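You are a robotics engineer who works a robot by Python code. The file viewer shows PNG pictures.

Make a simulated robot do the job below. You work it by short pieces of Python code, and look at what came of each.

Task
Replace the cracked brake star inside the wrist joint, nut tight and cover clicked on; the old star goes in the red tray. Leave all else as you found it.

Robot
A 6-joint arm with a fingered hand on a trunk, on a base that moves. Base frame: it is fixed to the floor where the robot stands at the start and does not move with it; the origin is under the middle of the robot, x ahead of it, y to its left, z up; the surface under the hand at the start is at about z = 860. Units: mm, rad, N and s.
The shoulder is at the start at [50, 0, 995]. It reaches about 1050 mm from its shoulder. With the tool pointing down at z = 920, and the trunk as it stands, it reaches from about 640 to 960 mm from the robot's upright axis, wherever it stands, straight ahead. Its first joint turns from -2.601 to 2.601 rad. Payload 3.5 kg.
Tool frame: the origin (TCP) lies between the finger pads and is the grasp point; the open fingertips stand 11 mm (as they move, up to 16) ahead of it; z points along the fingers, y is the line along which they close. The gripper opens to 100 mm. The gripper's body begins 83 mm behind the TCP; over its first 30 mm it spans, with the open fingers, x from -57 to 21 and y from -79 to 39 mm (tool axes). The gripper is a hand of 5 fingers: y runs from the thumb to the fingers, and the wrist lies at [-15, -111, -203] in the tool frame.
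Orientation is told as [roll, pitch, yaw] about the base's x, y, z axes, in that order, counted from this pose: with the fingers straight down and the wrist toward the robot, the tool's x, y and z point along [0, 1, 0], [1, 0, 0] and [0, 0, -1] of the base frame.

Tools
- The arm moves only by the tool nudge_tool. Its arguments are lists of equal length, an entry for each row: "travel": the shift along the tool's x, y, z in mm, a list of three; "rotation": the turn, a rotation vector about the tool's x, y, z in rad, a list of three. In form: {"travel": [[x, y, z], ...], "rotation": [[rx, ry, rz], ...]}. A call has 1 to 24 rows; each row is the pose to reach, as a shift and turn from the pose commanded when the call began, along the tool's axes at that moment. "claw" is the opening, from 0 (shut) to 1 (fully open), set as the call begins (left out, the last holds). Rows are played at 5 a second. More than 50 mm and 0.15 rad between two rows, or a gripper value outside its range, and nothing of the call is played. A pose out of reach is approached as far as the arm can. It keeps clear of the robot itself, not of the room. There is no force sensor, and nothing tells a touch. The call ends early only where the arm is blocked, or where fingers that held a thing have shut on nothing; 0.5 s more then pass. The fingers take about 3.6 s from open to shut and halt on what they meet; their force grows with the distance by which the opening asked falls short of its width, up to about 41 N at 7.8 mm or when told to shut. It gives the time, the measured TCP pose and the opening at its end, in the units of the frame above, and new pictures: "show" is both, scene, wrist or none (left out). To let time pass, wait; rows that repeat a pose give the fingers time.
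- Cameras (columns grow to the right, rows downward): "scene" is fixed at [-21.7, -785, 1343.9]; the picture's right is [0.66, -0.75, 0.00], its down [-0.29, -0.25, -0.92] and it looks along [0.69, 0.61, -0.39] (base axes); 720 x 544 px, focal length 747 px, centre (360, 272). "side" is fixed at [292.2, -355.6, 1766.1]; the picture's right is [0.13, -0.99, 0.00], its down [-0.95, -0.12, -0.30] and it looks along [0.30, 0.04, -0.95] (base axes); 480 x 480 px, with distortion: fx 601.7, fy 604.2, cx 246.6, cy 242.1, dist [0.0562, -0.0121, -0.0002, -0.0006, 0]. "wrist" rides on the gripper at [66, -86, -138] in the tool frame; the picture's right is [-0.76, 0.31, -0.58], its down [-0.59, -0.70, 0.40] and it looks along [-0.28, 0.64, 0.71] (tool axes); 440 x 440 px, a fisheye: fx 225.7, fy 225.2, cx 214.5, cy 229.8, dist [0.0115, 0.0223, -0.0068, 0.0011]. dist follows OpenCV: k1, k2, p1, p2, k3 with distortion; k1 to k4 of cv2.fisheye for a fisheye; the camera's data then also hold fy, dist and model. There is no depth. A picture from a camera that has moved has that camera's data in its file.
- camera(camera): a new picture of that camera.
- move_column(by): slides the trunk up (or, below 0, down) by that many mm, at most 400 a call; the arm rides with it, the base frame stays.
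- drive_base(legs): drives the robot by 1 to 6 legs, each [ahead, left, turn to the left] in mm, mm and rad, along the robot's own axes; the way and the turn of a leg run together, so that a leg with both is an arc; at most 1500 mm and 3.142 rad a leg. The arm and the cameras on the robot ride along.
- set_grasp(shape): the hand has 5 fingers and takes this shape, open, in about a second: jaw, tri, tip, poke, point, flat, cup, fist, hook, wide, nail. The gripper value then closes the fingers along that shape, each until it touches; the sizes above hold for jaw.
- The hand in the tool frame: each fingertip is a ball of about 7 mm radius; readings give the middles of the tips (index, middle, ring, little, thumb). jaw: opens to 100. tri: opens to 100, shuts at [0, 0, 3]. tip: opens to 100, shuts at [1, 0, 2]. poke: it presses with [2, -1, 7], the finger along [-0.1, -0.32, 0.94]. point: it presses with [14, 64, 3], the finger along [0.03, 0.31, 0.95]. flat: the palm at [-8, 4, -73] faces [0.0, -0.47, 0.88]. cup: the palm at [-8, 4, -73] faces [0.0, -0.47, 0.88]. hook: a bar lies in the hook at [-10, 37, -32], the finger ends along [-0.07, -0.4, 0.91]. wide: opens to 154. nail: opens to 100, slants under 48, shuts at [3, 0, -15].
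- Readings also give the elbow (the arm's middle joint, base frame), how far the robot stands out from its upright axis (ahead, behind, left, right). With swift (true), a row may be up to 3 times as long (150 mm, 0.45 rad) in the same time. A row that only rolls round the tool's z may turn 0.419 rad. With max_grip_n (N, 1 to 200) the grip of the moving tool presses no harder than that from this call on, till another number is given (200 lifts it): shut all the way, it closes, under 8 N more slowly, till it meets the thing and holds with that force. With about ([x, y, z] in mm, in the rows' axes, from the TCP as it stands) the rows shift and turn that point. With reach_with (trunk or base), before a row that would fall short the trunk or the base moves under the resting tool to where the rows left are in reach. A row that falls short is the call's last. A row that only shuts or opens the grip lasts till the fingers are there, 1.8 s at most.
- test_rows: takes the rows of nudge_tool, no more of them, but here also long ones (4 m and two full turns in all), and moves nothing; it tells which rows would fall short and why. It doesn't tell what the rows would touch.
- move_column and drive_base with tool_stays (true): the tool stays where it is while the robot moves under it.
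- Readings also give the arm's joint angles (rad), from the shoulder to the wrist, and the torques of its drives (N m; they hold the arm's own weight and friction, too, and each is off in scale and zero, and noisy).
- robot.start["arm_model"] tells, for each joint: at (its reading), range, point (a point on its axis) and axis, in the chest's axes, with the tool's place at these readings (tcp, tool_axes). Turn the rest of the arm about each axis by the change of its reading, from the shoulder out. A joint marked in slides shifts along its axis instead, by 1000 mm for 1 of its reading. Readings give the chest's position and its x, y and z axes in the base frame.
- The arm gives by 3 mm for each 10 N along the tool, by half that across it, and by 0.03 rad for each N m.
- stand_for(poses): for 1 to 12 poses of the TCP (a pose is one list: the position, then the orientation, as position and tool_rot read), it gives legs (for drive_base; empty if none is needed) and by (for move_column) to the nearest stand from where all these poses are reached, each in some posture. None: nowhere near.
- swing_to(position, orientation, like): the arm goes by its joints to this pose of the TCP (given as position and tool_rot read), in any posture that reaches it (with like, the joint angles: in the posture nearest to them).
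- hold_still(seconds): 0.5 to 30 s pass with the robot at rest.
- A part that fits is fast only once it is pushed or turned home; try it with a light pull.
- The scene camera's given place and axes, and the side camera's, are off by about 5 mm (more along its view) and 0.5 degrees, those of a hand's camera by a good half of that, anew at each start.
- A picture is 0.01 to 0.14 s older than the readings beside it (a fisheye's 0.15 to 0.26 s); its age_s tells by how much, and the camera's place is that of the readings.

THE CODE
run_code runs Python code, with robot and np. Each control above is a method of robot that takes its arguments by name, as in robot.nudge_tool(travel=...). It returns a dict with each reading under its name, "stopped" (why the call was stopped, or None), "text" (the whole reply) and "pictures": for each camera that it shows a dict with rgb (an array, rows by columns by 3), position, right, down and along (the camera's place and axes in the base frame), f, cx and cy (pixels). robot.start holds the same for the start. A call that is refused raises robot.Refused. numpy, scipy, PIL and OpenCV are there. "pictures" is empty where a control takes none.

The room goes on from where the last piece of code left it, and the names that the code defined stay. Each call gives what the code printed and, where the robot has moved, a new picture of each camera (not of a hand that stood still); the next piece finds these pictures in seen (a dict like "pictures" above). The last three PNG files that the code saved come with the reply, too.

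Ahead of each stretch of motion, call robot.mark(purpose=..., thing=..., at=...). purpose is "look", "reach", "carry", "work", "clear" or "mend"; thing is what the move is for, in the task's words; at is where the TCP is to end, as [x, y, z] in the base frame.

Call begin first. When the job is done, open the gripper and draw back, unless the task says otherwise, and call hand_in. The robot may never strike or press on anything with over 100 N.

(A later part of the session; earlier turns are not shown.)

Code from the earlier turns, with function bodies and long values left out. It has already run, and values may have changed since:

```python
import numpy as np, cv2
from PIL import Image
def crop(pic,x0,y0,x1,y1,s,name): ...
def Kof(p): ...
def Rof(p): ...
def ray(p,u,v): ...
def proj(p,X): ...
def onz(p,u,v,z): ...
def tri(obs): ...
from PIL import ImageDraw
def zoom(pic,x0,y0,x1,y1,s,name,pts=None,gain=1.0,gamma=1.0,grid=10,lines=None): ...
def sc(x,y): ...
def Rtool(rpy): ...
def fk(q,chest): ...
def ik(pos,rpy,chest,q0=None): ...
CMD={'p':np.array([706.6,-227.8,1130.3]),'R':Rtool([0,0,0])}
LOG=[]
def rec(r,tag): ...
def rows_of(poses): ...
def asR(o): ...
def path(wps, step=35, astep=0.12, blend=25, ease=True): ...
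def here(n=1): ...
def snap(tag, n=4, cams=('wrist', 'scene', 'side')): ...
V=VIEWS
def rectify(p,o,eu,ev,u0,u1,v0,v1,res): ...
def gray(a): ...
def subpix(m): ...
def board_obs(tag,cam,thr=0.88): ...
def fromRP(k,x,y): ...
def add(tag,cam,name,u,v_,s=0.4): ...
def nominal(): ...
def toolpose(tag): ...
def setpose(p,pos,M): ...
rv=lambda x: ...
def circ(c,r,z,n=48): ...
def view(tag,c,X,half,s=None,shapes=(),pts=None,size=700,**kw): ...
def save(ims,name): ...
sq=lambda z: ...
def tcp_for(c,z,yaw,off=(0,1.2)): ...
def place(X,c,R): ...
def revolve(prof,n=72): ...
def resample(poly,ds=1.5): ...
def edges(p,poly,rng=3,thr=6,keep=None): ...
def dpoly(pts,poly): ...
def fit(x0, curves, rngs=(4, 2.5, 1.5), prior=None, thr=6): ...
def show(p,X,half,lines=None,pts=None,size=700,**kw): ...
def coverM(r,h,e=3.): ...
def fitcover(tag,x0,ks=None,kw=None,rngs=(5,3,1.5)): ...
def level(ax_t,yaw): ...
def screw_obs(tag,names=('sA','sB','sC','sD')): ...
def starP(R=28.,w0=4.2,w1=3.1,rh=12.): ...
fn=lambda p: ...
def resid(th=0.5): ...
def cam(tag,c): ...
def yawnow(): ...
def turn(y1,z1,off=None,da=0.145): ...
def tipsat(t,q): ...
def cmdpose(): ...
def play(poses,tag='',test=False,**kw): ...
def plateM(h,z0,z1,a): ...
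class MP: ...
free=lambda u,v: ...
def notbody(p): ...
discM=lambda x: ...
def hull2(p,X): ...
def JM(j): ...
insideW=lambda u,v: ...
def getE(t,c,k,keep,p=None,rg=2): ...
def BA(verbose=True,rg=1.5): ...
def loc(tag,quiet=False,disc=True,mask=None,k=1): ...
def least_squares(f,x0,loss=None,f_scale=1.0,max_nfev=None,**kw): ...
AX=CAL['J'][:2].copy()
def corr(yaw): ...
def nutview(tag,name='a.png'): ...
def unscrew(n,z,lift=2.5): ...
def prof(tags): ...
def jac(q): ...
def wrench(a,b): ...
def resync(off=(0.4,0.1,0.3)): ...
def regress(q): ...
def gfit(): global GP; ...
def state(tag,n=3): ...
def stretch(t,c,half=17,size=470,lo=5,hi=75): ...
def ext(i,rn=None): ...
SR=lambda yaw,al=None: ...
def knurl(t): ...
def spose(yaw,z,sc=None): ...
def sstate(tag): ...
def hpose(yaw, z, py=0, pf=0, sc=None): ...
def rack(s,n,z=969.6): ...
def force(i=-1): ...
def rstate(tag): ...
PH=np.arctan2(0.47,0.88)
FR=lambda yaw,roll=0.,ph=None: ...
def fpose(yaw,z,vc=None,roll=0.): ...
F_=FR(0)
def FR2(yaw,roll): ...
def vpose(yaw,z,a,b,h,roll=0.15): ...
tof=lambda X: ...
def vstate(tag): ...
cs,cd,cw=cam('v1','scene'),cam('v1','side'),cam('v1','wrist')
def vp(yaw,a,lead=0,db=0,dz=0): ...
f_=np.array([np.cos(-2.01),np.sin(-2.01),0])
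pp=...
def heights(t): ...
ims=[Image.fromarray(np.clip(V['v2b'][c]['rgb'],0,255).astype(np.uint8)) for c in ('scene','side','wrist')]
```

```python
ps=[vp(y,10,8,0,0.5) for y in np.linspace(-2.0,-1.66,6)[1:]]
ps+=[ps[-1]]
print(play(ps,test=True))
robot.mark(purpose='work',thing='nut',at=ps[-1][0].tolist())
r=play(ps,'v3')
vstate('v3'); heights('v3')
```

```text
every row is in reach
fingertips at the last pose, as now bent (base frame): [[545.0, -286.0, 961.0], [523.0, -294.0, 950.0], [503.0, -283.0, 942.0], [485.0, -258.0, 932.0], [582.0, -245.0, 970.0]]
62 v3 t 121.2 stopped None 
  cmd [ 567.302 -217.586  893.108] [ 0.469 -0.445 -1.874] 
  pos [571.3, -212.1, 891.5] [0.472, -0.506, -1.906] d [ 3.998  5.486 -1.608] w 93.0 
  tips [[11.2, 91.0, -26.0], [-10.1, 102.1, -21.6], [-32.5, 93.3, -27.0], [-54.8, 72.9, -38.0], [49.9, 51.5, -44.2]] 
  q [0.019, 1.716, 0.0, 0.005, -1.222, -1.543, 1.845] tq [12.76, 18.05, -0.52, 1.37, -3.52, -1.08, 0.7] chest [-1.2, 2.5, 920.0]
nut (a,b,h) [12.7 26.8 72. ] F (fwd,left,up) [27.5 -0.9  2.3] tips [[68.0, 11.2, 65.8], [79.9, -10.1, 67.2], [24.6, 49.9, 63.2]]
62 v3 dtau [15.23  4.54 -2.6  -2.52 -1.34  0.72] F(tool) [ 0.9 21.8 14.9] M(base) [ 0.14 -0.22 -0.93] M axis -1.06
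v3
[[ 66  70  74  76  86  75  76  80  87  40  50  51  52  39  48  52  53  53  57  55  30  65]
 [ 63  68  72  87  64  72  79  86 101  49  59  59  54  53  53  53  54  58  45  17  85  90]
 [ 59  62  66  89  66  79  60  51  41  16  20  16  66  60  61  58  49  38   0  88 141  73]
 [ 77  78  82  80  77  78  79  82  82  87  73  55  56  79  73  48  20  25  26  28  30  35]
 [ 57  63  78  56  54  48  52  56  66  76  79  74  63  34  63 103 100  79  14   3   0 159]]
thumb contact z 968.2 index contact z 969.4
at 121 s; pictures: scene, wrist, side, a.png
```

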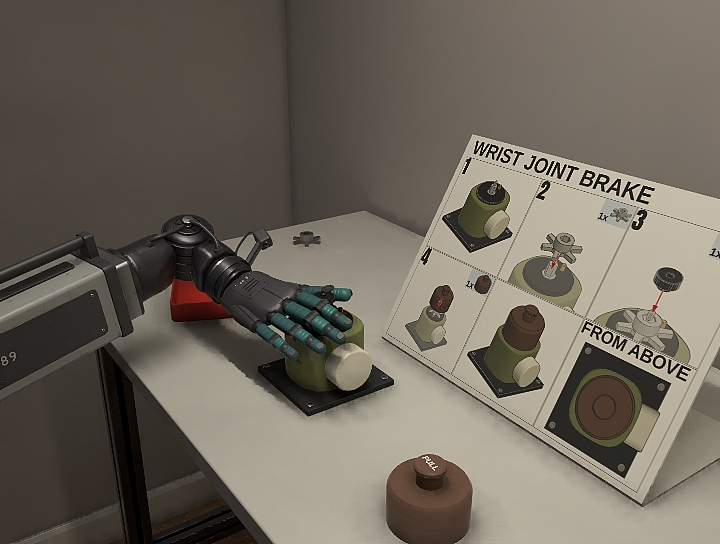

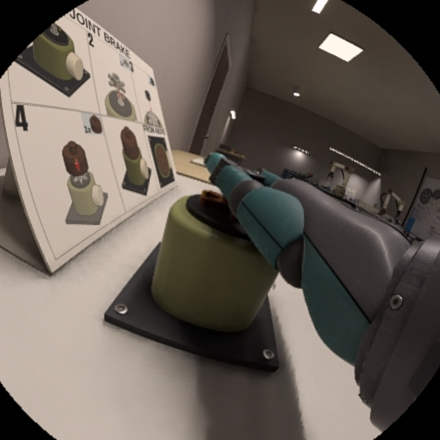

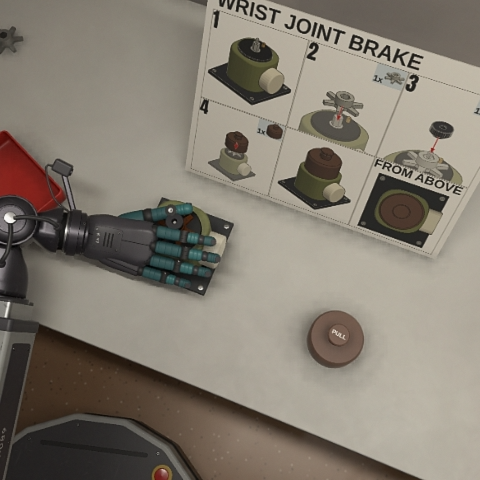

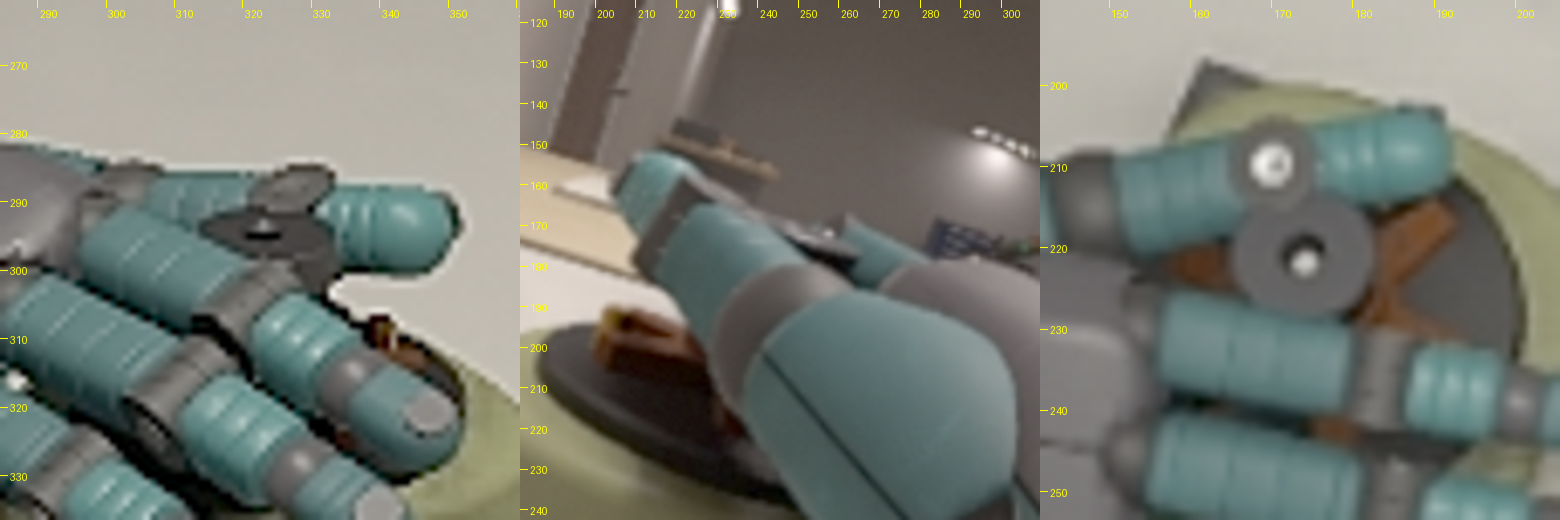

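```python
snap('v3b',n=10)
for t in ('v0','v1','v2b','v3b'):
    g=gray(V[t]['side']['rgb']); print(t); print(g[216:227,168:180].round().astype(int))
save([zoom(V[t]['side'],160,207,190,237,16,None,gamma=0.6) for t in ('v0','v1','v2b','v3b')],'a.png')
save([zoom(V[t]['scene'],308,282,338,312,16,None,gamma=0.6) for t in ('v0','v1','v2b','v3b')],'b.png')
```

```text
v0
[[ 54  53  52  52  52  52  52  52  52  52  52  52]
 [ 53  52  52  53  53  53  54  54  53  53  53  53]
 [ 52  52  53  54  52  46  37  44  54  53  53  53]
 [ 53  53  53  52  34  23  13  11  29  55  53  53]
 [ 53  53  55  39  16  15  32  24   7  51  54  54]
 [ 53  53  55  35  14  63 136 116  35  46  55  54]
 [ 53  53  55  41  27 128 165 148  61  51  54  54]
 [ 53  53  54  51  37  71 113  87  50  53  54  54]
 [ 54  53  53  54  53  48  54  50  52  54  54  55]
 [ 53  53  54  54  53  53  53  54  54  55  55  55]
 [ 51  53  53  54  53  54  54  55  55  55  55  56]]
v1
[[ 51  52  51  52  52  52  52  52  52  52  52  52]
 [ 53  53  52  52  53  54  54  55  53  53  53  52]
 [ 53  53  53  54  52  46  37  44  54  55  53  53]
 [ 53  53  53  51  34  23  12  10  29  54  53  53]
 [ 52  53  55  40  17  14  32  23   8  51  55  54]
 [ 53  53  55  34  14  63 136 115  36  47  55  54]
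 [ 53  53  55  41  28 127 165 149  61  52  55  55]
 [ 54  54  54  52  38  72 116  90  51  53  54  55]
 [ 53  53  53  54  53  50  55  51  52  54  54  55]
 [ 53  54  54  53  53  54  54  54  55  55  55  56]
 [ 51  52  53  55  54  54  54  55  55  54  56  56]]
v2b
[[ 52  52  52  52  51  52  51  52  53  52  52  52]
 [ 53  51  52  52  52  53  53  54  53  52  53  53]
 [ 53  53  53  54  52  46  37  44  54  55  53  53]
 [ 54  53  53  51  34  23  12  11  29  54  54  53]
 [ 54  53  56  41  18  15  32  23   8  51  55  54]
 [ 52  54  55  33  14  63 137 116  36  46  54  54]
 [ 54  54  54  41  27 126 165 148  62  51  54  54]
 [ 54  54  54  53  37  71 115  91  51  53  55  54]
 [ 54  54  53  54  53  50  54  51  52  55  54  55]
 [ 55  55  54  54  54  54  53  54  54  55  55  56]
 [ 53  55  55  54  55  54  56  55  55  56  57  56]]
v3b
[[ 50  52  51  51  51  51  51  51  52  52  52  53]
 [ 52  52  51  52  53  52  53  53  53  52  52  53]
 [ 53  52  52  54  52  46  38  45  54  54  53  53]
 [ 53  53  53  51  34  23  12  11  28  54  54  53]
 [ 53  53  54  41  18  14  32  23   7  52  55  53]
 [ 53  53  55  34  14  63 136 116  36  47  55  54]
 [ 53  54  55  41  27 127 165 148  61  51  54  54]
 [ 54  54  54  53  38  71 113  87  50  52  55  54]
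 [ 54  54  54  54  52  49  54  51  52  54  54  55]
 [ 55  54  54  54  54  54  53  54  54  55  55  56]
 [ 53  54  55  54  54  55  55  55  54  55  56  56]]
at 121 s; pictures: a.png, b.png
```

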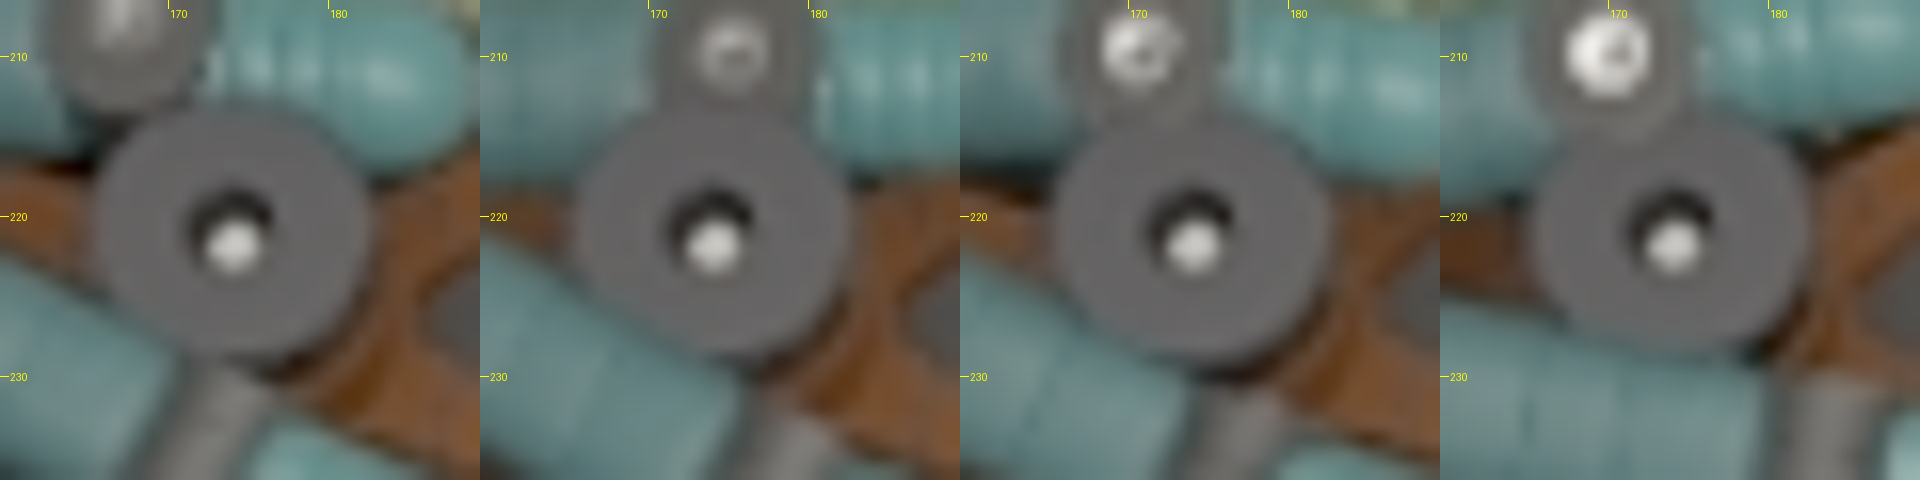

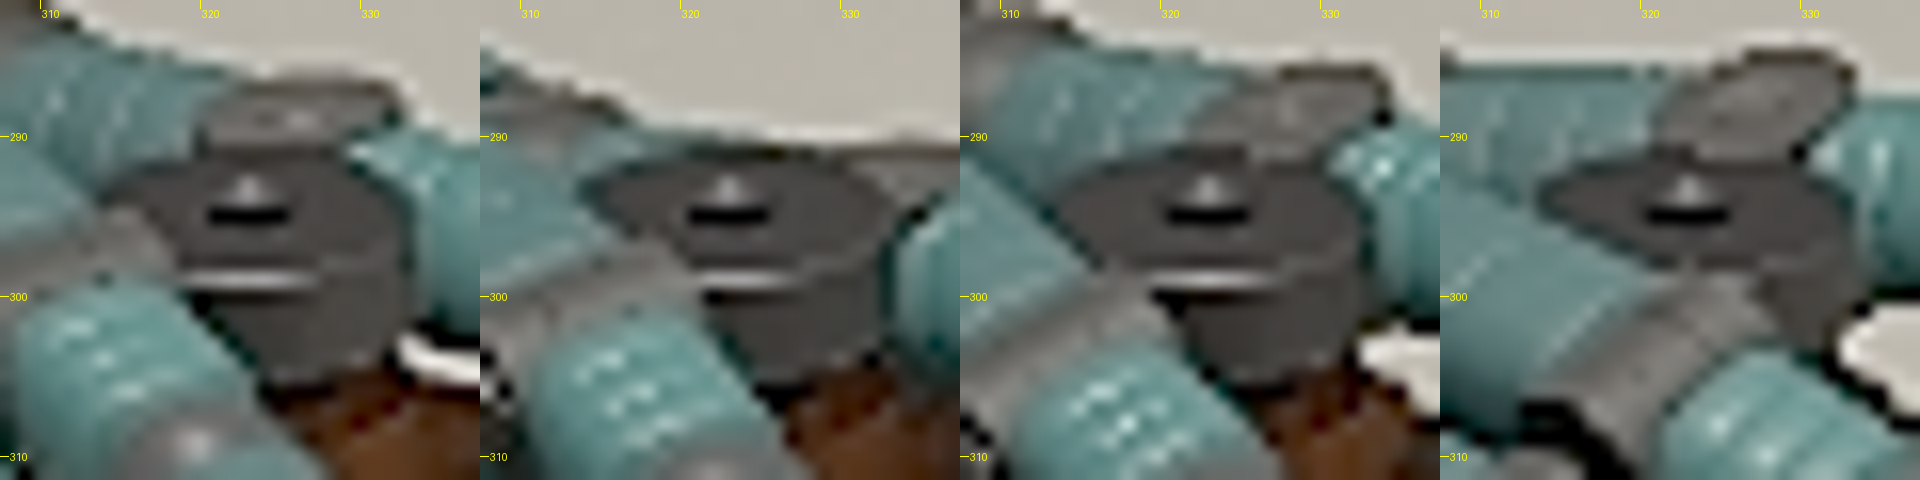

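```python
tags=['cover_low','cover_rel','over_nut','s0','a0','a1']
save([zoom(V[t]['scene'],308,284,338,316,10,None,gamma=0.5,grid=0) for t in tags],'a.png')
save([view(t,'wrist',[*AX,968],22,gamma=0.5,size=480) for t in ['over_nut','s0','a0','f1']],'b.png')
save([zoom(V['v3b']['scene'],620,200,720,360,5,None,grid=0),zoom(V['v3b']['side'],390,70,480,190,6,None,grid=0)],'c.png')
```

```text
at 121 s; pictures: a.png, b.png, c.png
```

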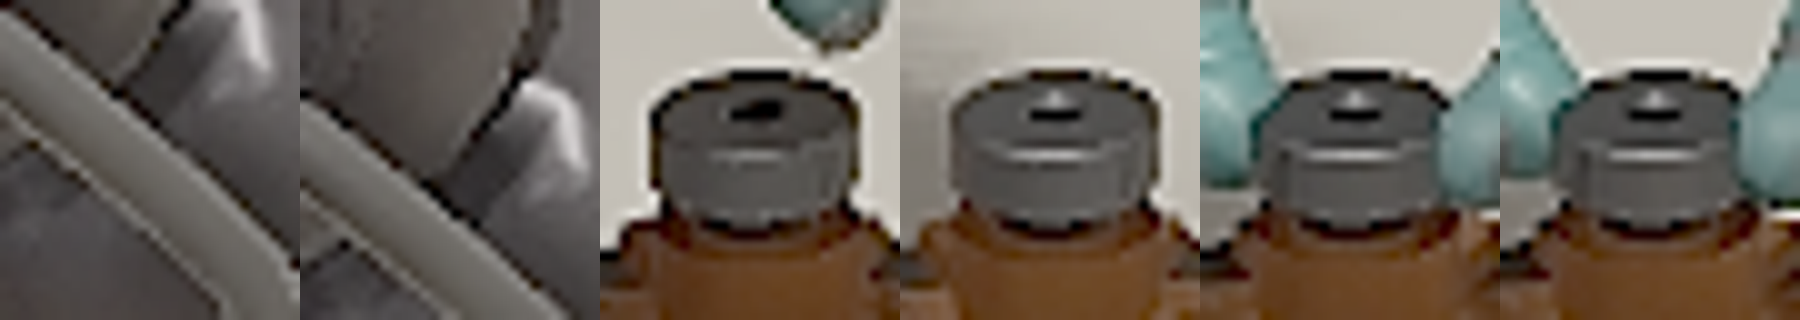

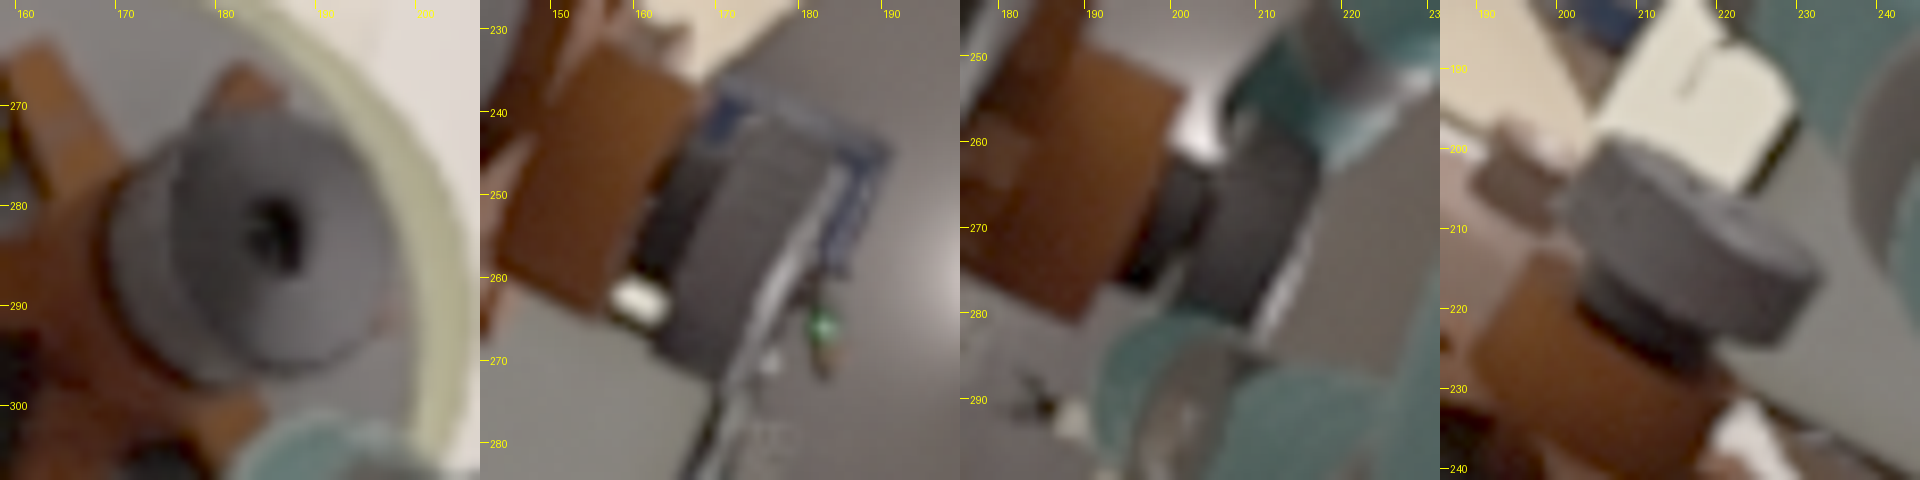

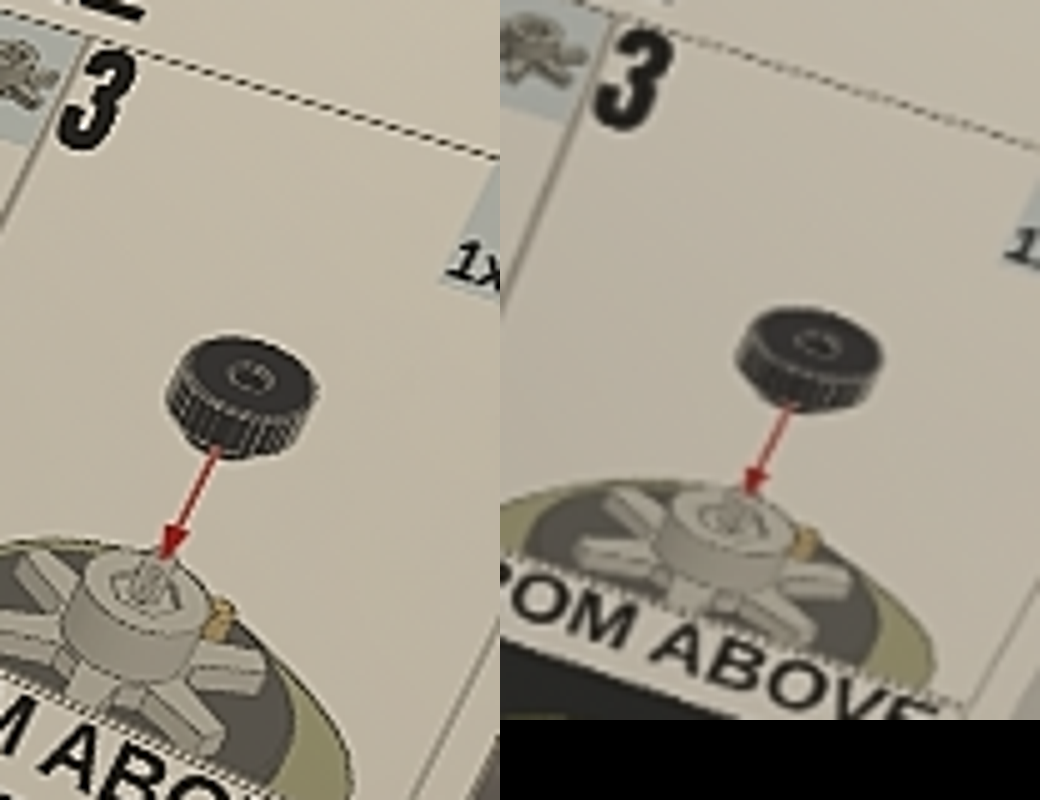

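```python
def vq(yaw,a,lead=0,lat=0,dz=0,pitch=0,roll=0.43,h=72.3,b=28.5):
    c,s=np.cos(yaw),np.sin(yaw); R=rv(pitch*np.array([-s,c,0]))@FR2(yaw,roll)
    p=np.array([*AX,969.6+dz])-R@(F_.T@np.array([a,b,h],float))
    return (p+lead*np.array([c,s,0])+lat*np.array([-s,c,0]),R)
n=6
ps=[vq(-1.66-0.34*t,10-6*t,8+5*t,lat=-1.5,dz=0.8,pitch=0.04*t) for t in np.linspace(0,1,n+1)[1:]]
ps+=[ps[-1]]
print(CMD['p'],ps[0][0],ps[-1][0]); print(play(ps,test=True))
```

```text
[ 567.302 -217.586  893.108] [ 568.953 -219.212  892.863] [ 566.179 -225.994  893.023]
every row is in reach
fingertips at the last pose, as now bent (base frame): [[520.0, -283.0, 955.0], [497.0, -284.0, 947.0], [482.0, -266.0, 938.0], [475.0, -235.0, 930.0], [571.0, -260.0, 970.0]]
at 121 s; pictures: scene, wrist, side
```

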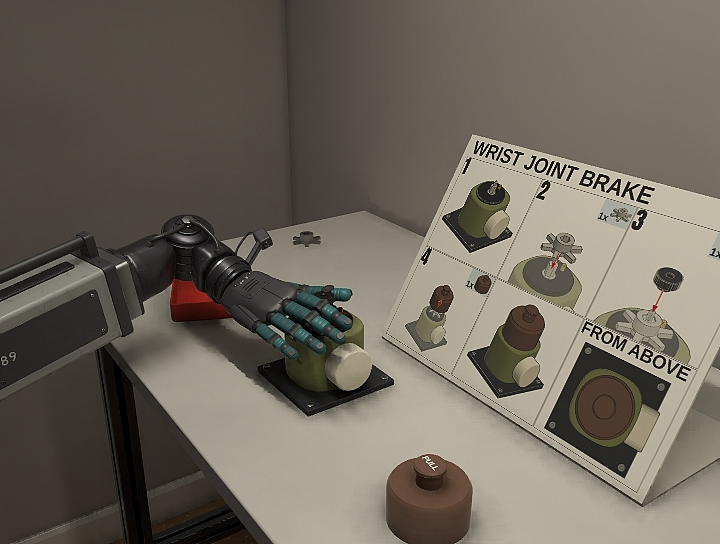

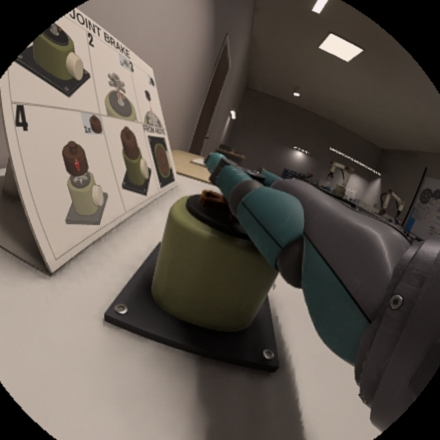

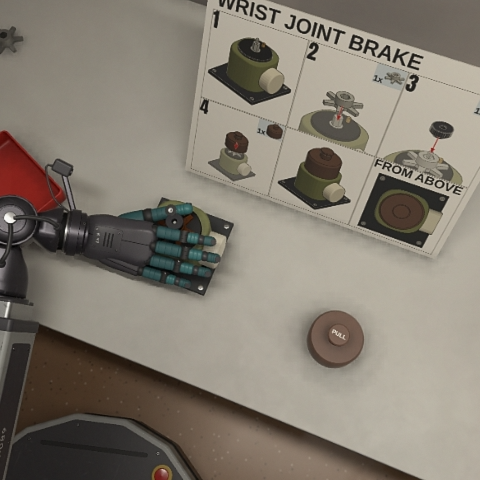

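```python
robot.mark(purpose='work',thing='nut',at=ps[-1][0].tolist())
r=play(ps,'v4')
vstate('v4'); heights('v4')
```

```text
63 v4 t 123.1 stopped None 
  cmd [ 566.179 -225.994  893.023] [ 0.47  -0.403 -2.215] 
  pos [572.8, -218.0, 893.4] [0.49, -0.48, -2.247] d [6.621 7.994 0.377] w 0.1 
  tips [[12.8, 93.1, -26.8], [-10.1, 102.1, -21.6], [-32.5, 93.3, -27.0], [-54.8, 72.9, -38.0], [53.5, 49.8, -45.2]] 
  q [0.028, 1.707, 0.0, 0.073, -1.234, -1.841, 1.986] tq [16.04, 17.82, -0.76, -10.19, -2.65, -1.79, 0.63] chest [0.7, 1.8, 921.4]
nut (a,b,h) [ 6.8 26.8 70.8] F (fwd,left,up) [32.3 -0.7 -2.6] tips [[69.5, 12.8, 67.5], [79.9, -10.1, 67.2], [22.6, 53.5, 63.3]]
63 v4 dtau [ 18.51   2.86 -13.91  -1.68  -1.9    0.65] F(tool) [-1.3 23.1 21.2] M(base) [ 0.11 -0.28 -0.91] M axis -1.08
v4
[[ 36  41  45  50  57  61  62  81  55  62  62  76  61  66  71  80  55  50  52  52  43  42]
 [ 32  34  36  46  49  59  61  77  62  65  69  80  68  71  73  84  31  60  58  55  58  57]
 [ 25  29  28  42  48  53  44  40  30  18  19  16  17  13  30  73  32  33  47  58  44  41]
 [ 77  78  77  77  80  79  33  64  90 101 120 140 122 108  85  54  25  27  28  27  30  30]
 [ 97  59  60  57  47  46  51  58  67  81  97  69   4  18  22  28  28  31  50  21   0 166]]
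thumb contact z 970.0 index contact z 971.7
at 123 s; pictures: scene, wrist, side, a.png
```

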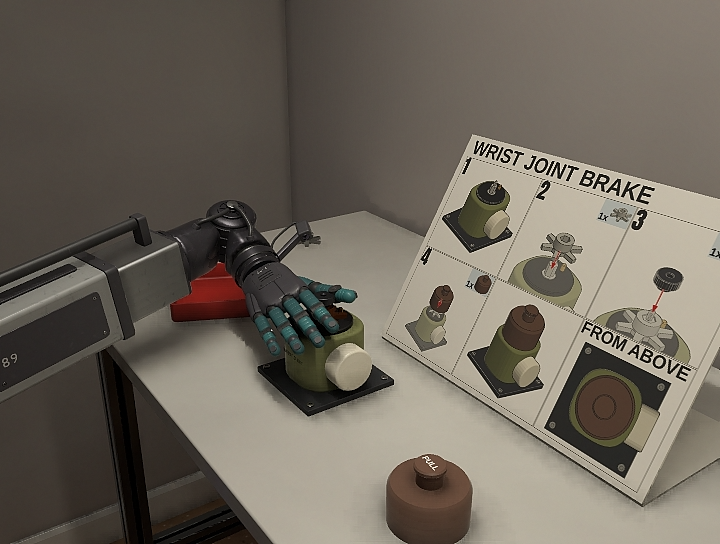

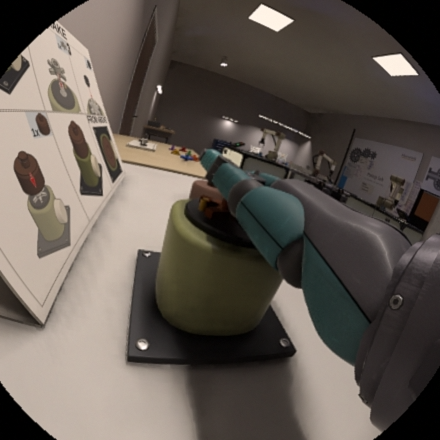

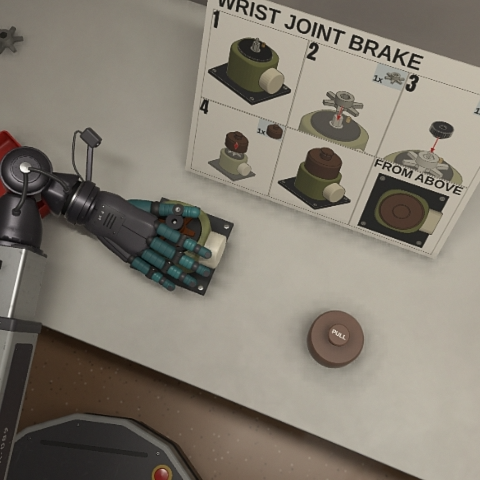

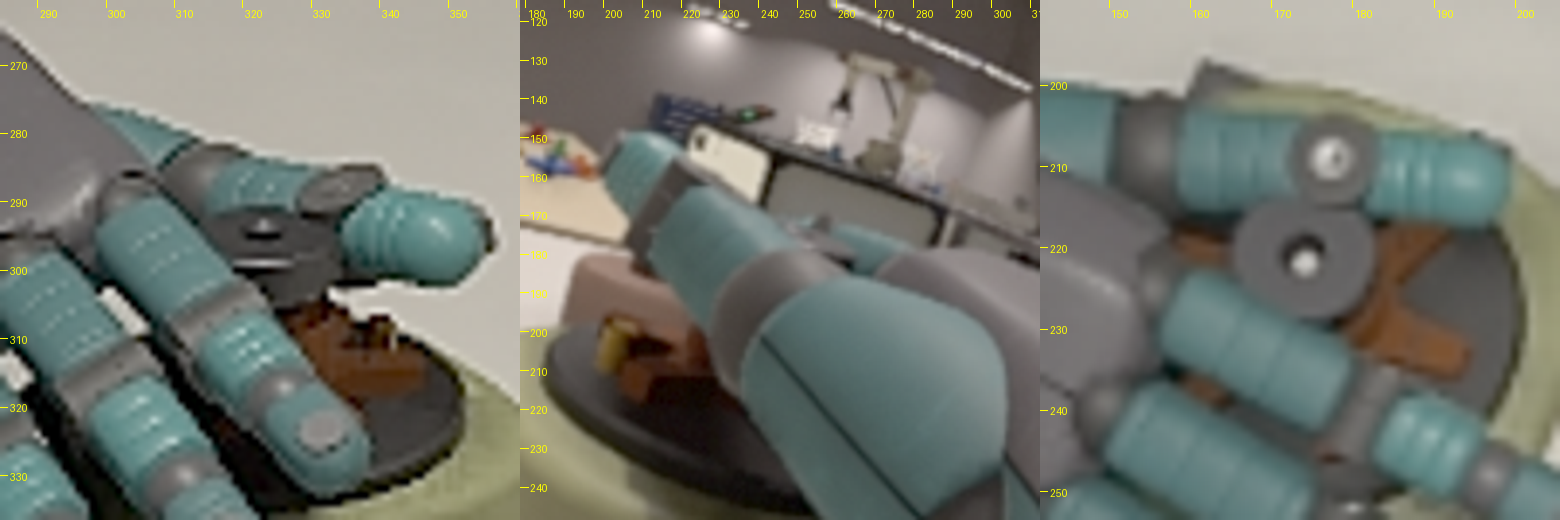

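```python
ps=[vq(-2.0,4-6*t,13+12*t,lat=-1.5+0.5*t,dz=0.8-1.6*t,pitch=0.04+0.05*t,roll=0.43+0.02*t,h=72.3+0.7*t) for t in np.linspace(0,1,5)[1:]]
ps+=[ps[-1]]
robot.mark(purpose='work',thing='nut',at=ps[-1][0].tolist())
r=play(ps,'v5')
vstate('v5'); heights('v5')
```

```text
64 v5 t 124.6 stopped stopped in row 5: the arm was blocked; the commanded pose is now the measured one 
  cmd [ 562.466 -239.768  890.807] [ 0.479 -0.35  -2.22 ] 
  pos [572.0, -227.8, 896.0] [0.525, -0.496, -2.264] d [ 9.534 11.968  5.193] w 93.4 
  tips [[12.4, 91.1, -25.7], [-10.1, 102.1, -21.6], [-32.5, 93.3, -27.0], [-54.7, 73.3, -38.7], [50.0, 44.9, -36.4]] 
  q [0.033, 1.698, 0.0, 0.072, -1.262, -1.82, 2.004] tq [4.93, 14.87, -0.7, -4.79, -1.37, -1.32, -0.11] chest [-0.3, 2.0, 920.8]
nut (a,b,h) [-0.6 24.8 69.7] F (fwd,left,up) [13.2 -3.2 -2.2] tips [[68.2, 12.4, 65.6], [79.9, -10.1, 67.2], [22.5, 50.0, 53.3]]
64 v5 dtau [ 7.4  -0.06 -8.27 -0.38 -1.44 -0.09] F(tool) [-4.2 10.   8.4] M(base) [ 0.05 -0.03  0.05] M axis -0.08
v5
[[ 57  20  29  46  45  46  47  50  51  50  49  41  29  16  94 170 158 150 146 144 145 144]
 [ 25  30  41  42  46  54  65  73  76  72  61  75  79  82  74 100  83 162 150 168 163 158]
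 [ 22  32  32  40  51  67  56  57  40  17  21  20  18  18  13  35  24  63  67  55  86  73]
 [ 71  72  74  79  80  82  80  76  87  86 113 116 113 108  72  51  36  18  18  18  17  13]
 [ 68  87  66  60  50  44  50  60  69  80  87  82  80  84  34  22  26  24  39  13   4  19]]
thumb contact z 963.7 index contact z 974.9
at 125 s; pictures: scene, wrist, side, a.png
```

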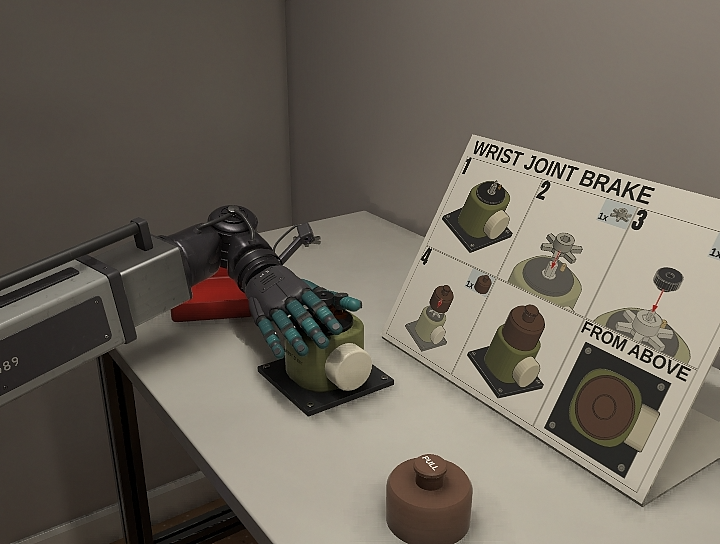

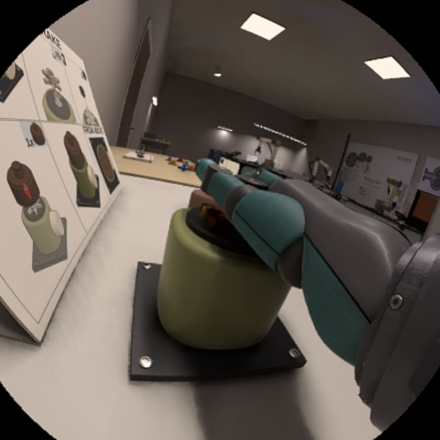

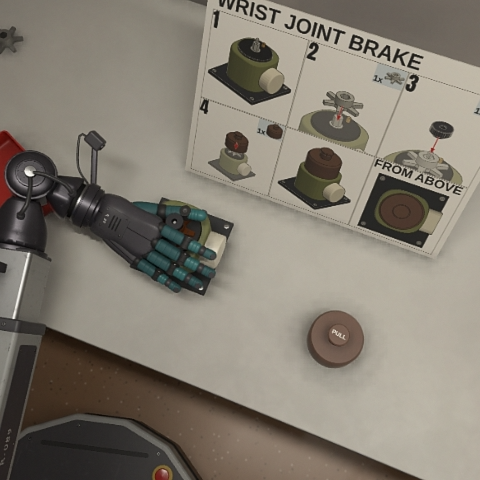

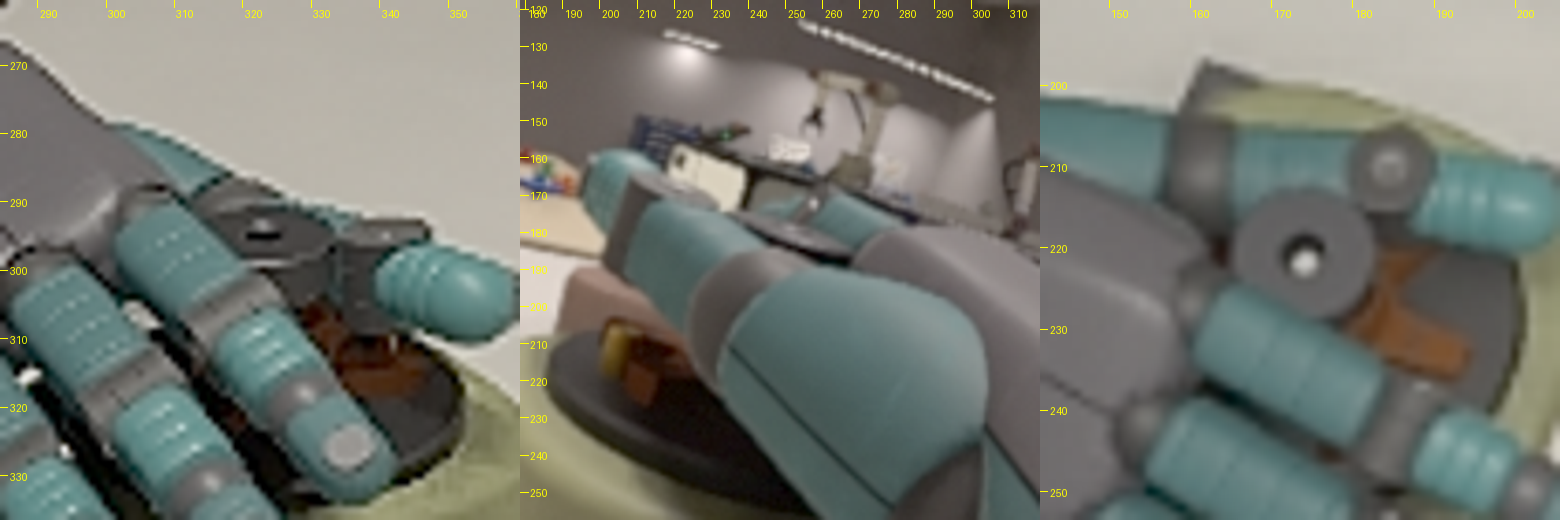

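```python
resync()
for i in range(9,len(LOG)):
    l=LOG[i]; r=l['r']; w=force(i)
    tp=np.array(r['fingertips'])
    print(i,l['tag'][:12].ljust(12),'F',w[:3].round(1),'d',(np.array(r['position'])-l['cp']).round(1),'tq7 %.2f'%r['joint torques'][6],'q7 %.2f'%r['joint angles'][6],'I',tp[0].tolist(),'M',tp[1].tolist(),'T',tp[4].tolist())
```

```text
resync [ 569.4  -228.2   894.75] [ 0.506 -0.454 -2.252]
9 over nut     F [-0.1  0.1  0.6] d [ 0.   2.  -1.3] tq7 -0.01 q7 1.28 I [8.6, 30.3, 3.8] M [-7.2, 31.0, 3.4] T [0.1, -32.7, 2.9]
10 at nut       F [ 0.3  0.1 -0.1] d [-0.5 -1.1 -0.5] tq7 -0.01 q7 1.32 I [9.3, 26.2, 3.6] M [-8.7, 26.0, 4.0] T [-0.4, -27.1, 2.7]
11 close nut    F [ 0.3  3.  -0. ] d [-0.2 -0.3 -2.1] tq7 -0.06 q7 1.32 I [9.5, 13.7, 4.7] M [-10.2, 16.0, 4.1] T [0.4, -17.0, 2.6]
12 unscrew 1    F [ 2.2 -1.   0.7] d [0.3 0.3 0.5] tq7 -0.13 q7 -0.98 I [9.5, 13.7, 4.7] M [-8.9, 15.5, 4.5] T [1.7, -18.6, 3.5]
13 open         F [ 0.  -0.1 -0.3] d [ 0.9 -1.  -0.2] tq7 -0.01 q7 -0.98 I [8.9, 24.4, 3.5] M [-9.8, 24.5, 3.9] T [-0.1, -24.5, 3.3]
14 back         F [-0.2  0.4  0.6] d [ 1.  -1.  -0.5] tq7 -0.04 q7 1.31 I [8.9, 24.4, 3.5] M [-9.8, 24.5, 3.9] T [-0.1, -24.5, 3.3]
15 close        F [0.3 0.4 0.4] d [ 0.8 -1.1 -0.7] tq7 0.05 q7 1.31 I [8.8, 14.0, 3.8] M [-9.0, 16.4, 4.6] T [0.9, -15.8, 2.2]
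16 unscrew 2    F [-1.   2.5 -0.5] d [-0.3  0.5 -2.4] tq7 0.08 q7 -0.95 I [8.5, 15.6, 4.2] M [-9.2, 14.3, 4.3] T [3.0, -17.8, 3.4]
17 open         F [ 0.1  0.4 -0.2] d [ 0.2 -0.5  0.1] tq7 0.00 q7 -0.95 I [8.1, 23.2, 2.5] M [-9.3, 24.0, 4.1] T [-0.5, -23.5, 4.1]
18 back         F [-0.1 -0.2 -0.6] d [ 0.7  0.  -0.1] tq7 -0.06 q7 1.32 I [8.1, 23.2, 2.5] M [-9.2, 23.4, 3.9] T [-0.5, -23.5, 4.1]
19 close        F [-3.5  0.4  0.2] d [ 1.5  0.2 -0.2] tq7 -0.04 q7 1.32 I [5.9, 14.4, 3.8] M [-11.0, 14.9, 2.5] T [0.5, -15.3, 2.1]
20 unscrew 3    F [-11.1   4.2   0.7] d [ 8.2 -6.3 -1. ] tq7 -0.05 q7 -0.44 I [4.6, 10.4, 2.2] M [-10.2, 3.2, 2.0] T [13.9, 8.5, -5.8]
21 reset        F [-0.1 -0.4 -0.1] d [-0.8  0.7 -0.5] tq7 -0.08 q7 1.31 I [8.1, 24.1, 4.4] M [-8.3, 24.8, 3.5] T [-0.1, -25.9, 3.2]
22 close        F [-1.9 -0.5  0. ] d [-0.3  0.2 -1. ] tq7 -0.05 q7 1.31 I [7.6, 15.9, 3.3] M [-9.3, 14.1, 3.6] T [-1.3, -16.2, 1.8]
23 turn a bit   F [1.7 1.1 0.9] d [-0.5 -0.4  0.6] tq7 -0.04 q7 0.85 I [8.9, 16.3, 4.1] M [-10.6, 12.9, 2.9] T [2.9, -15.7, 2.4]
24 load         F [17.4  6.1 -0.4] d [-3.9 -2.2 -0.5] tq7 0.50 q7 0.80 I [8.2, 15.4, 4.5] M [-9.0, 10.6, 3.2] T [-4.7, -16.1, 1.8]
25 twist        F [13.4 11.5 -0.4] d [-2.7 -5.7  0.1] tq7 0.44 q7 -0.01 I [10.0, 14.0, 4.3] M [-11.1, 5.6, 0.8] T [2.0, -18.0, 2.4]
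26 twist 2      F [ 5.9 21.9 -0.2] d [-3.9 -9.5 -0.7] tq7 0.67 q7 -0.36 I [8.0, 17.1, 4.2] M [-10.5, 4.4, -0.2] T [7.4, -16.6, 1.6]
27 hold         F [ 5.4 22.   1. ] d [-3.9 -9.5 -0.7] tq7 0.64 q7 -0.36 I [8.0, 17.1, 4.2] M [-10.5, 4.4, -0.2] T [7.4, -16.6, 1.6]
28 hold         F [ 5.2 21.7  0.8] d [-3.9 -9.5 -0.6] tq7 0.66 q7 -0.36 I [8.0, 17.1, 4.2] M [-10.5, 4.4, -0.2] T [7.4, -16.6, 1.6]
29 regrip       F [ 0.5  0.1 -1. ] d [-0.4 -0.3  0.7] tq7 -0.01 q7 0.69 I [8.6, 22.5, 4.1] M [-9.0, 22.5, 3.8] T [-0.5, -23.6, 2.9]
30 close        F [ 6.6 10.6  0.6] d [-3.9 -4.4  1.2] tq7 0.15 q7 0.69 I [13.0, 14.3, 3.6] M [-8.9, -4.3, 0.6] T [-2.4, -9.1, 0.9]
31 twist 3      F [ 7.5 26.7 -1.4] d [ -3.3 -10.4   0.2] tq7 0.80 q7 0.06 I [9.4, 11.3, 2.8] M [-10.2, -5.7, 0.4] T [-0.4, -6.8, 1.1]
32 let go       F [-0.4  0.6  0.6] d [-0.  -2.3  1.5] tq7 0.02 q7 0.07 I [8.8, 30.7, 3.9] M [-9.0, 30.0, 3.9] T [0.3, -31.3, 3.7]
33 tip          F [0.1 0.1 0.8] d [ 0.1 -2.3  1.4] tq7 0.02 q7 0.07 I [0.1, 54.4, -0.2] M [-9.2, -10.7, -30.2] T [0.1, -56.6, 3.6]
34 side         F [0.1 0.1 0.1] d [-0.7 -0.6 -0.9] tq7 0.02 q7 0.03 I [0.5, 26.8, 4.2] M [-7.9, -12.0, -32.2] T [0.3, -28.7, 2.4]
35 side down    F [ 2.5 -1.1 -2.5] d [-0.8 -1.1 -0.1] tq7 0.11 q7 0.08 I [8.2, 14.8, 3.2] M [-8.0, -14.2, -36.3] T [-0.3, -18.4, 1.7]
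36 pinch        F [ 4.5 -2.3  0.3] d [-2.5 -0.7 -1. ] tq7 0.12 q7 0.08 I [1.0, 14.8, 3.3] M [-8.1, -17.0, -42.4] T [-0.1, -17.2, 2.3]
37 side twist   F [ 7.9 -3.4  1. ] d [-3.5 -1.  -0. ] tq7 0.07 q7 -0.02 I [1.3, 16.6, 2.5] M [-8.6, -15.5, -49.6] T [1.6, -15.5, 0.4]
38 light pull   F [11.2  1.8  3.1] d [-5.7 -2.2 -2. ] tq7 0.19 q7 -0.02 I [1.3, 16.6, 2.5] M [-8.6, -15.5, -49.6] T [1.6, -15.5, 0.4]
39 side twist 2 F [  1.7 -11.1   0.9] d [-0.3  2.7 -0.8] tq7 -0.14 q7 -0.16 I [1.4, 14.7, 3.2] M [-8.6, -15.5, -49.6] T [1.8, -13.4, 1.8]
40 back         F [-0.4  0.2 -0.4] d [-0.  -0.1 -0.2] tq7 0.01 q7 0.07 I [-0.3, 25.8, 3.3] M [-7.9, -12.8, -31.7] T [0.0, -27.4, 2.5]
41 pinch        F [ 6.3 -3.2  1.2] d [-2.9  0.2  0.2] tq7 0.21 q7 0.07 I [0.0, 16.0, 3.3] M [-8.0, -16.2, -43.7] T [0.3, -16.5, 2.8]
42 press        F [ 5.2 -3.8 -7.9] d [-3.1 -0.5  2.4] tq7 0.41 q7 0.08 I [0.7, 16.8, 3.4] M [-8.2, -16.1, -47.8] T [-1.0, -15.0, 2.4]
43 hold         F [ 6.1 -4.4 -7.5] d [-3.1 -0.5  2.3] tq7 0.32 q7 0.08 I [0.7, 16.8, 3.4] M [-8.6, -14.7, -49.2] T [-1.0, -15.0, 2.4]
44 press        F [  5.7  -4.7 -14.6] d [-4.1 -1.1  3.7] tq7 0.49 q7 0.09 I [0.7, 16.8, 3.4] M [-8.6, -14.7, -49.2] T [-2.1, -15.1, 0.8]
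45 thumb press  F [  8.5 -14.1   0.1] d [-2.   3.2  0.1] tq7 0.29 q7 0.07 I [1.1, 14.7, 2.2] M [-8.6, -14.7, -49.2] T [-0.6, -16.3, 2.3]
46 thumb drive  F [14.1  1.1  0.4] d [-7.2 -3.  -0.2] tq7 0.38 q7 -0.02 I [1.9, 4.3, 0.3] M [-8.6, -14.7, -49.2] T [2.1, -15.2, 0.3]
47 thumb on     F [ 9.2 -1.7  0.3] d [-3.7 -1.1 -1.2] tq7 0.23 q7 -0.02 I [-0.5, 31.7, 3.6] M [-8.9, -12.1, -32.6] T [-0.8, -37.4, 2.6]
48 stroke       F [ 18.4 -13.5  -1.5] d [-6.9  2.7  0.1] tq7 0.41 q7 -0.02 I [-0.5, 31.7, 3.6] M [-8.9, -12.1, -32.6] T [-0.1, -39.1, 3.2]
49 drag down    F [15.6 -8.  -5.9] d [-5.6 -0.5  1.9] tq7 0.59 q7 -0.01 I [-0.5, 31.7, 3.6] M [-8.9, -12.1, -32.6] T [-6.3, -39.7, 3.2]
50 ease         F [10.6 -2.7 -5. ] d [-3.8 -0.8  0.2] tq7 0.51 q7 -0.01 I [-0.5, 31.7, 3.6] M [-8.9, -12.1, -32.6] T [0.3, -36.1, 3.0]
51 thumb on     F [27.3 -2.6  4.1] d [-9.9 -4.1 -2.3] tq7 0.51 q7 -0.01 I [-0.5, 31.7, 3.6] M [-8.9, -12.1, -32.6] T [-0.3, -47.7, 4.2]
52 stroke       F [ 24.9 -19.9   4.6] d [-7.6  4.2 -0.9] tq7 0.14 q7 -0.01 I [-0.5, 31.7, 3.6] M [-8.9, -12.1, -32.6] T [1.3, -51.1, 2.3]
53 back         F [-1.4  0.1 -0.2] d [ 0.1 -1.1  0. ] tq7 0.09 q7 0.08 I [-0.5, 31.7, 3.6] M [-8.9, -12.1, -32.6] T [0.5, -32.2, 3.5]
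54 pinch        F [ 3.6 -4.3  1.1] d [-1.  -0.8 -0.1] tq7 0.08 q7 0.08 I [0.3, 17.6, 2.3] M [-8.1, -15.8, -43.9] T [0.8, -14.7, 1.9]
55 press        F [1.7 6.2 2.5] d [-0.2 -5.4 -0.6] tq7 0.01 q7 0.07 I [-0.7, 26.3, 3.3] M [-7.9, -14.9, -49.4] T [1.6, -5.7, -1.5]
56 let go       F [-0.2  0.5  0.4] d [-1.1 -0.5 -1.7] tq7 -0.03 q7 -0.05 I [-0.8, 36.9, 4.3] M [-8.1, -11.7, -33.4] T [0.7, -38.2, 3.4]
57 flat         F [0.2 0.3 0.1] d [-1.2 -0.4 -1.6] tq7 0.11 q7 -0.05 I [10.3, 90.3, -24.7] M [-9.3, 94.0, -13.8] T [48.0, 52.2, -42.8]
58 palm down    F [0.1 0.1 0.3] d [-0.6  0.  -0.4] tq7 -0.03 q7 1.65 I [11.8, 92.7, -26.6] M [-10.1, 102.1, -21.6] T [40.5, 55.8, -45.0]
59 V on         F [-4.8 -5.3 -0.3] d [ 0.7 -0.  -0.5] tq7 0.20 q7 1.74 I [11.6, 92.9, -27.1] M [-10.1, 102.1, -21.6] T [48.5, 52.8, -46.2]
60 V in         F [-15.  -17.4   0.5] d [ 5.   5.8 -0.8] tq7 0.67 q7 1.83 I [9.4, 93.0, -28.8] M [-10.1, 102.1, -21.6] T [53.1, 49.2, -44.9]
61 V in         F [-13.9 -27.9   3.5] d [ 4.7  6.9 -0.9] tq7 0.94 q7 1.96 I [14.2, 92.5, -28.5] M [-10.1, 102.1, -21.6] T [47.8, 51.3, -44.3]
62 v3           F [ -3.3 -27.3   2.3] d [ 4.   5.5 -1.6] tq7 0.70 q7 1.84 I [11.2, 91.0, -26.0] M [-10.1, 102.1, -21.6] T [49.9, 51.5, -44.2]
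63 v4           F [-14.  -29.1  -2.6] d [6.6 8.  0.4] tq7 0.63 q7 1.99 I [12.8, 93.1, -26.8] M [-10.1, 102.1, -21.6] T [53.5, 49.8, -45.2]
64 v5           F [ -8.4 -10.7  -2.2] d [ 9.5 12.   5.2] tq7 -0.11 q7 2.00 I [12.4, 91.1, -25.7] M [-10.1, 102.1, -21.6] T [50.0, 44.9, -36.4]
at 125 s; pictures: scene, wrist, side
```

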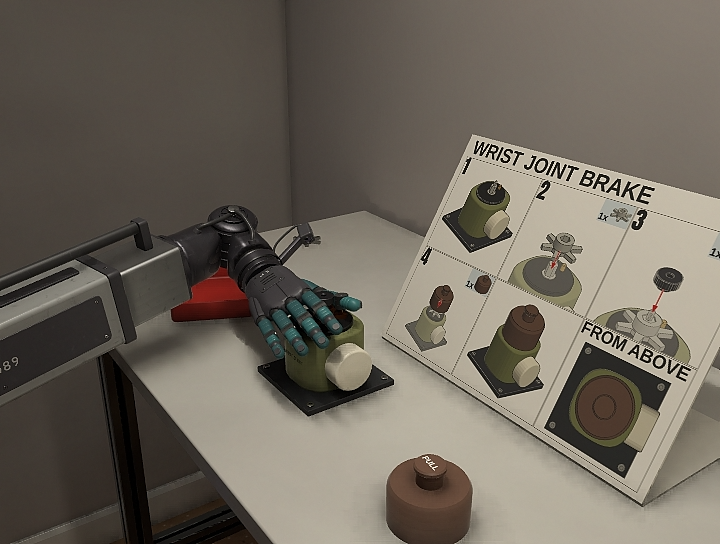

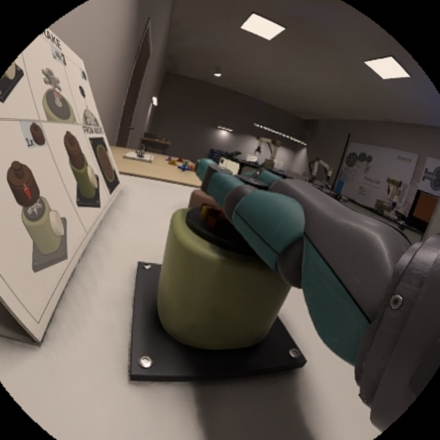

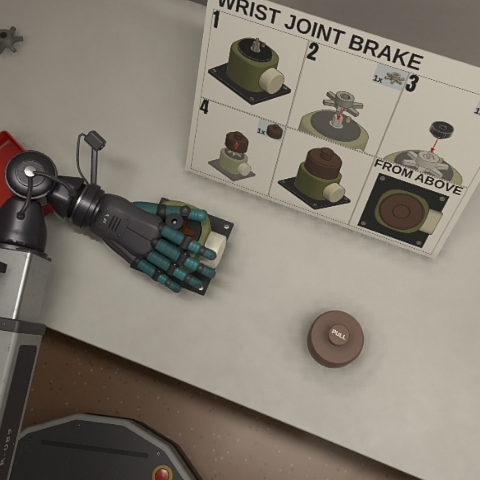

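```python
tags=[t for t in list(V.keys())[7:] if 'scene' in V[t]]
ims=[]
for t in tags:
    im=zoom(V[t]['scene'],311,288,335,310,8,None,gamma=0.7,gain=2.0,grid=0); ImageDraw.Draw(im).text((2,2),t,fill=(255,0,0)); ims.append(im)
W=10; o=Image.new('RGB',(192*W,176*((len(ims)+W-1)//W)))
for k,im in enumerate(ims): o.paste(im,(192*(k%W),176*(k//W)))
o.save('a.png')
```

```text
at 125 s; pictures: a.png
```

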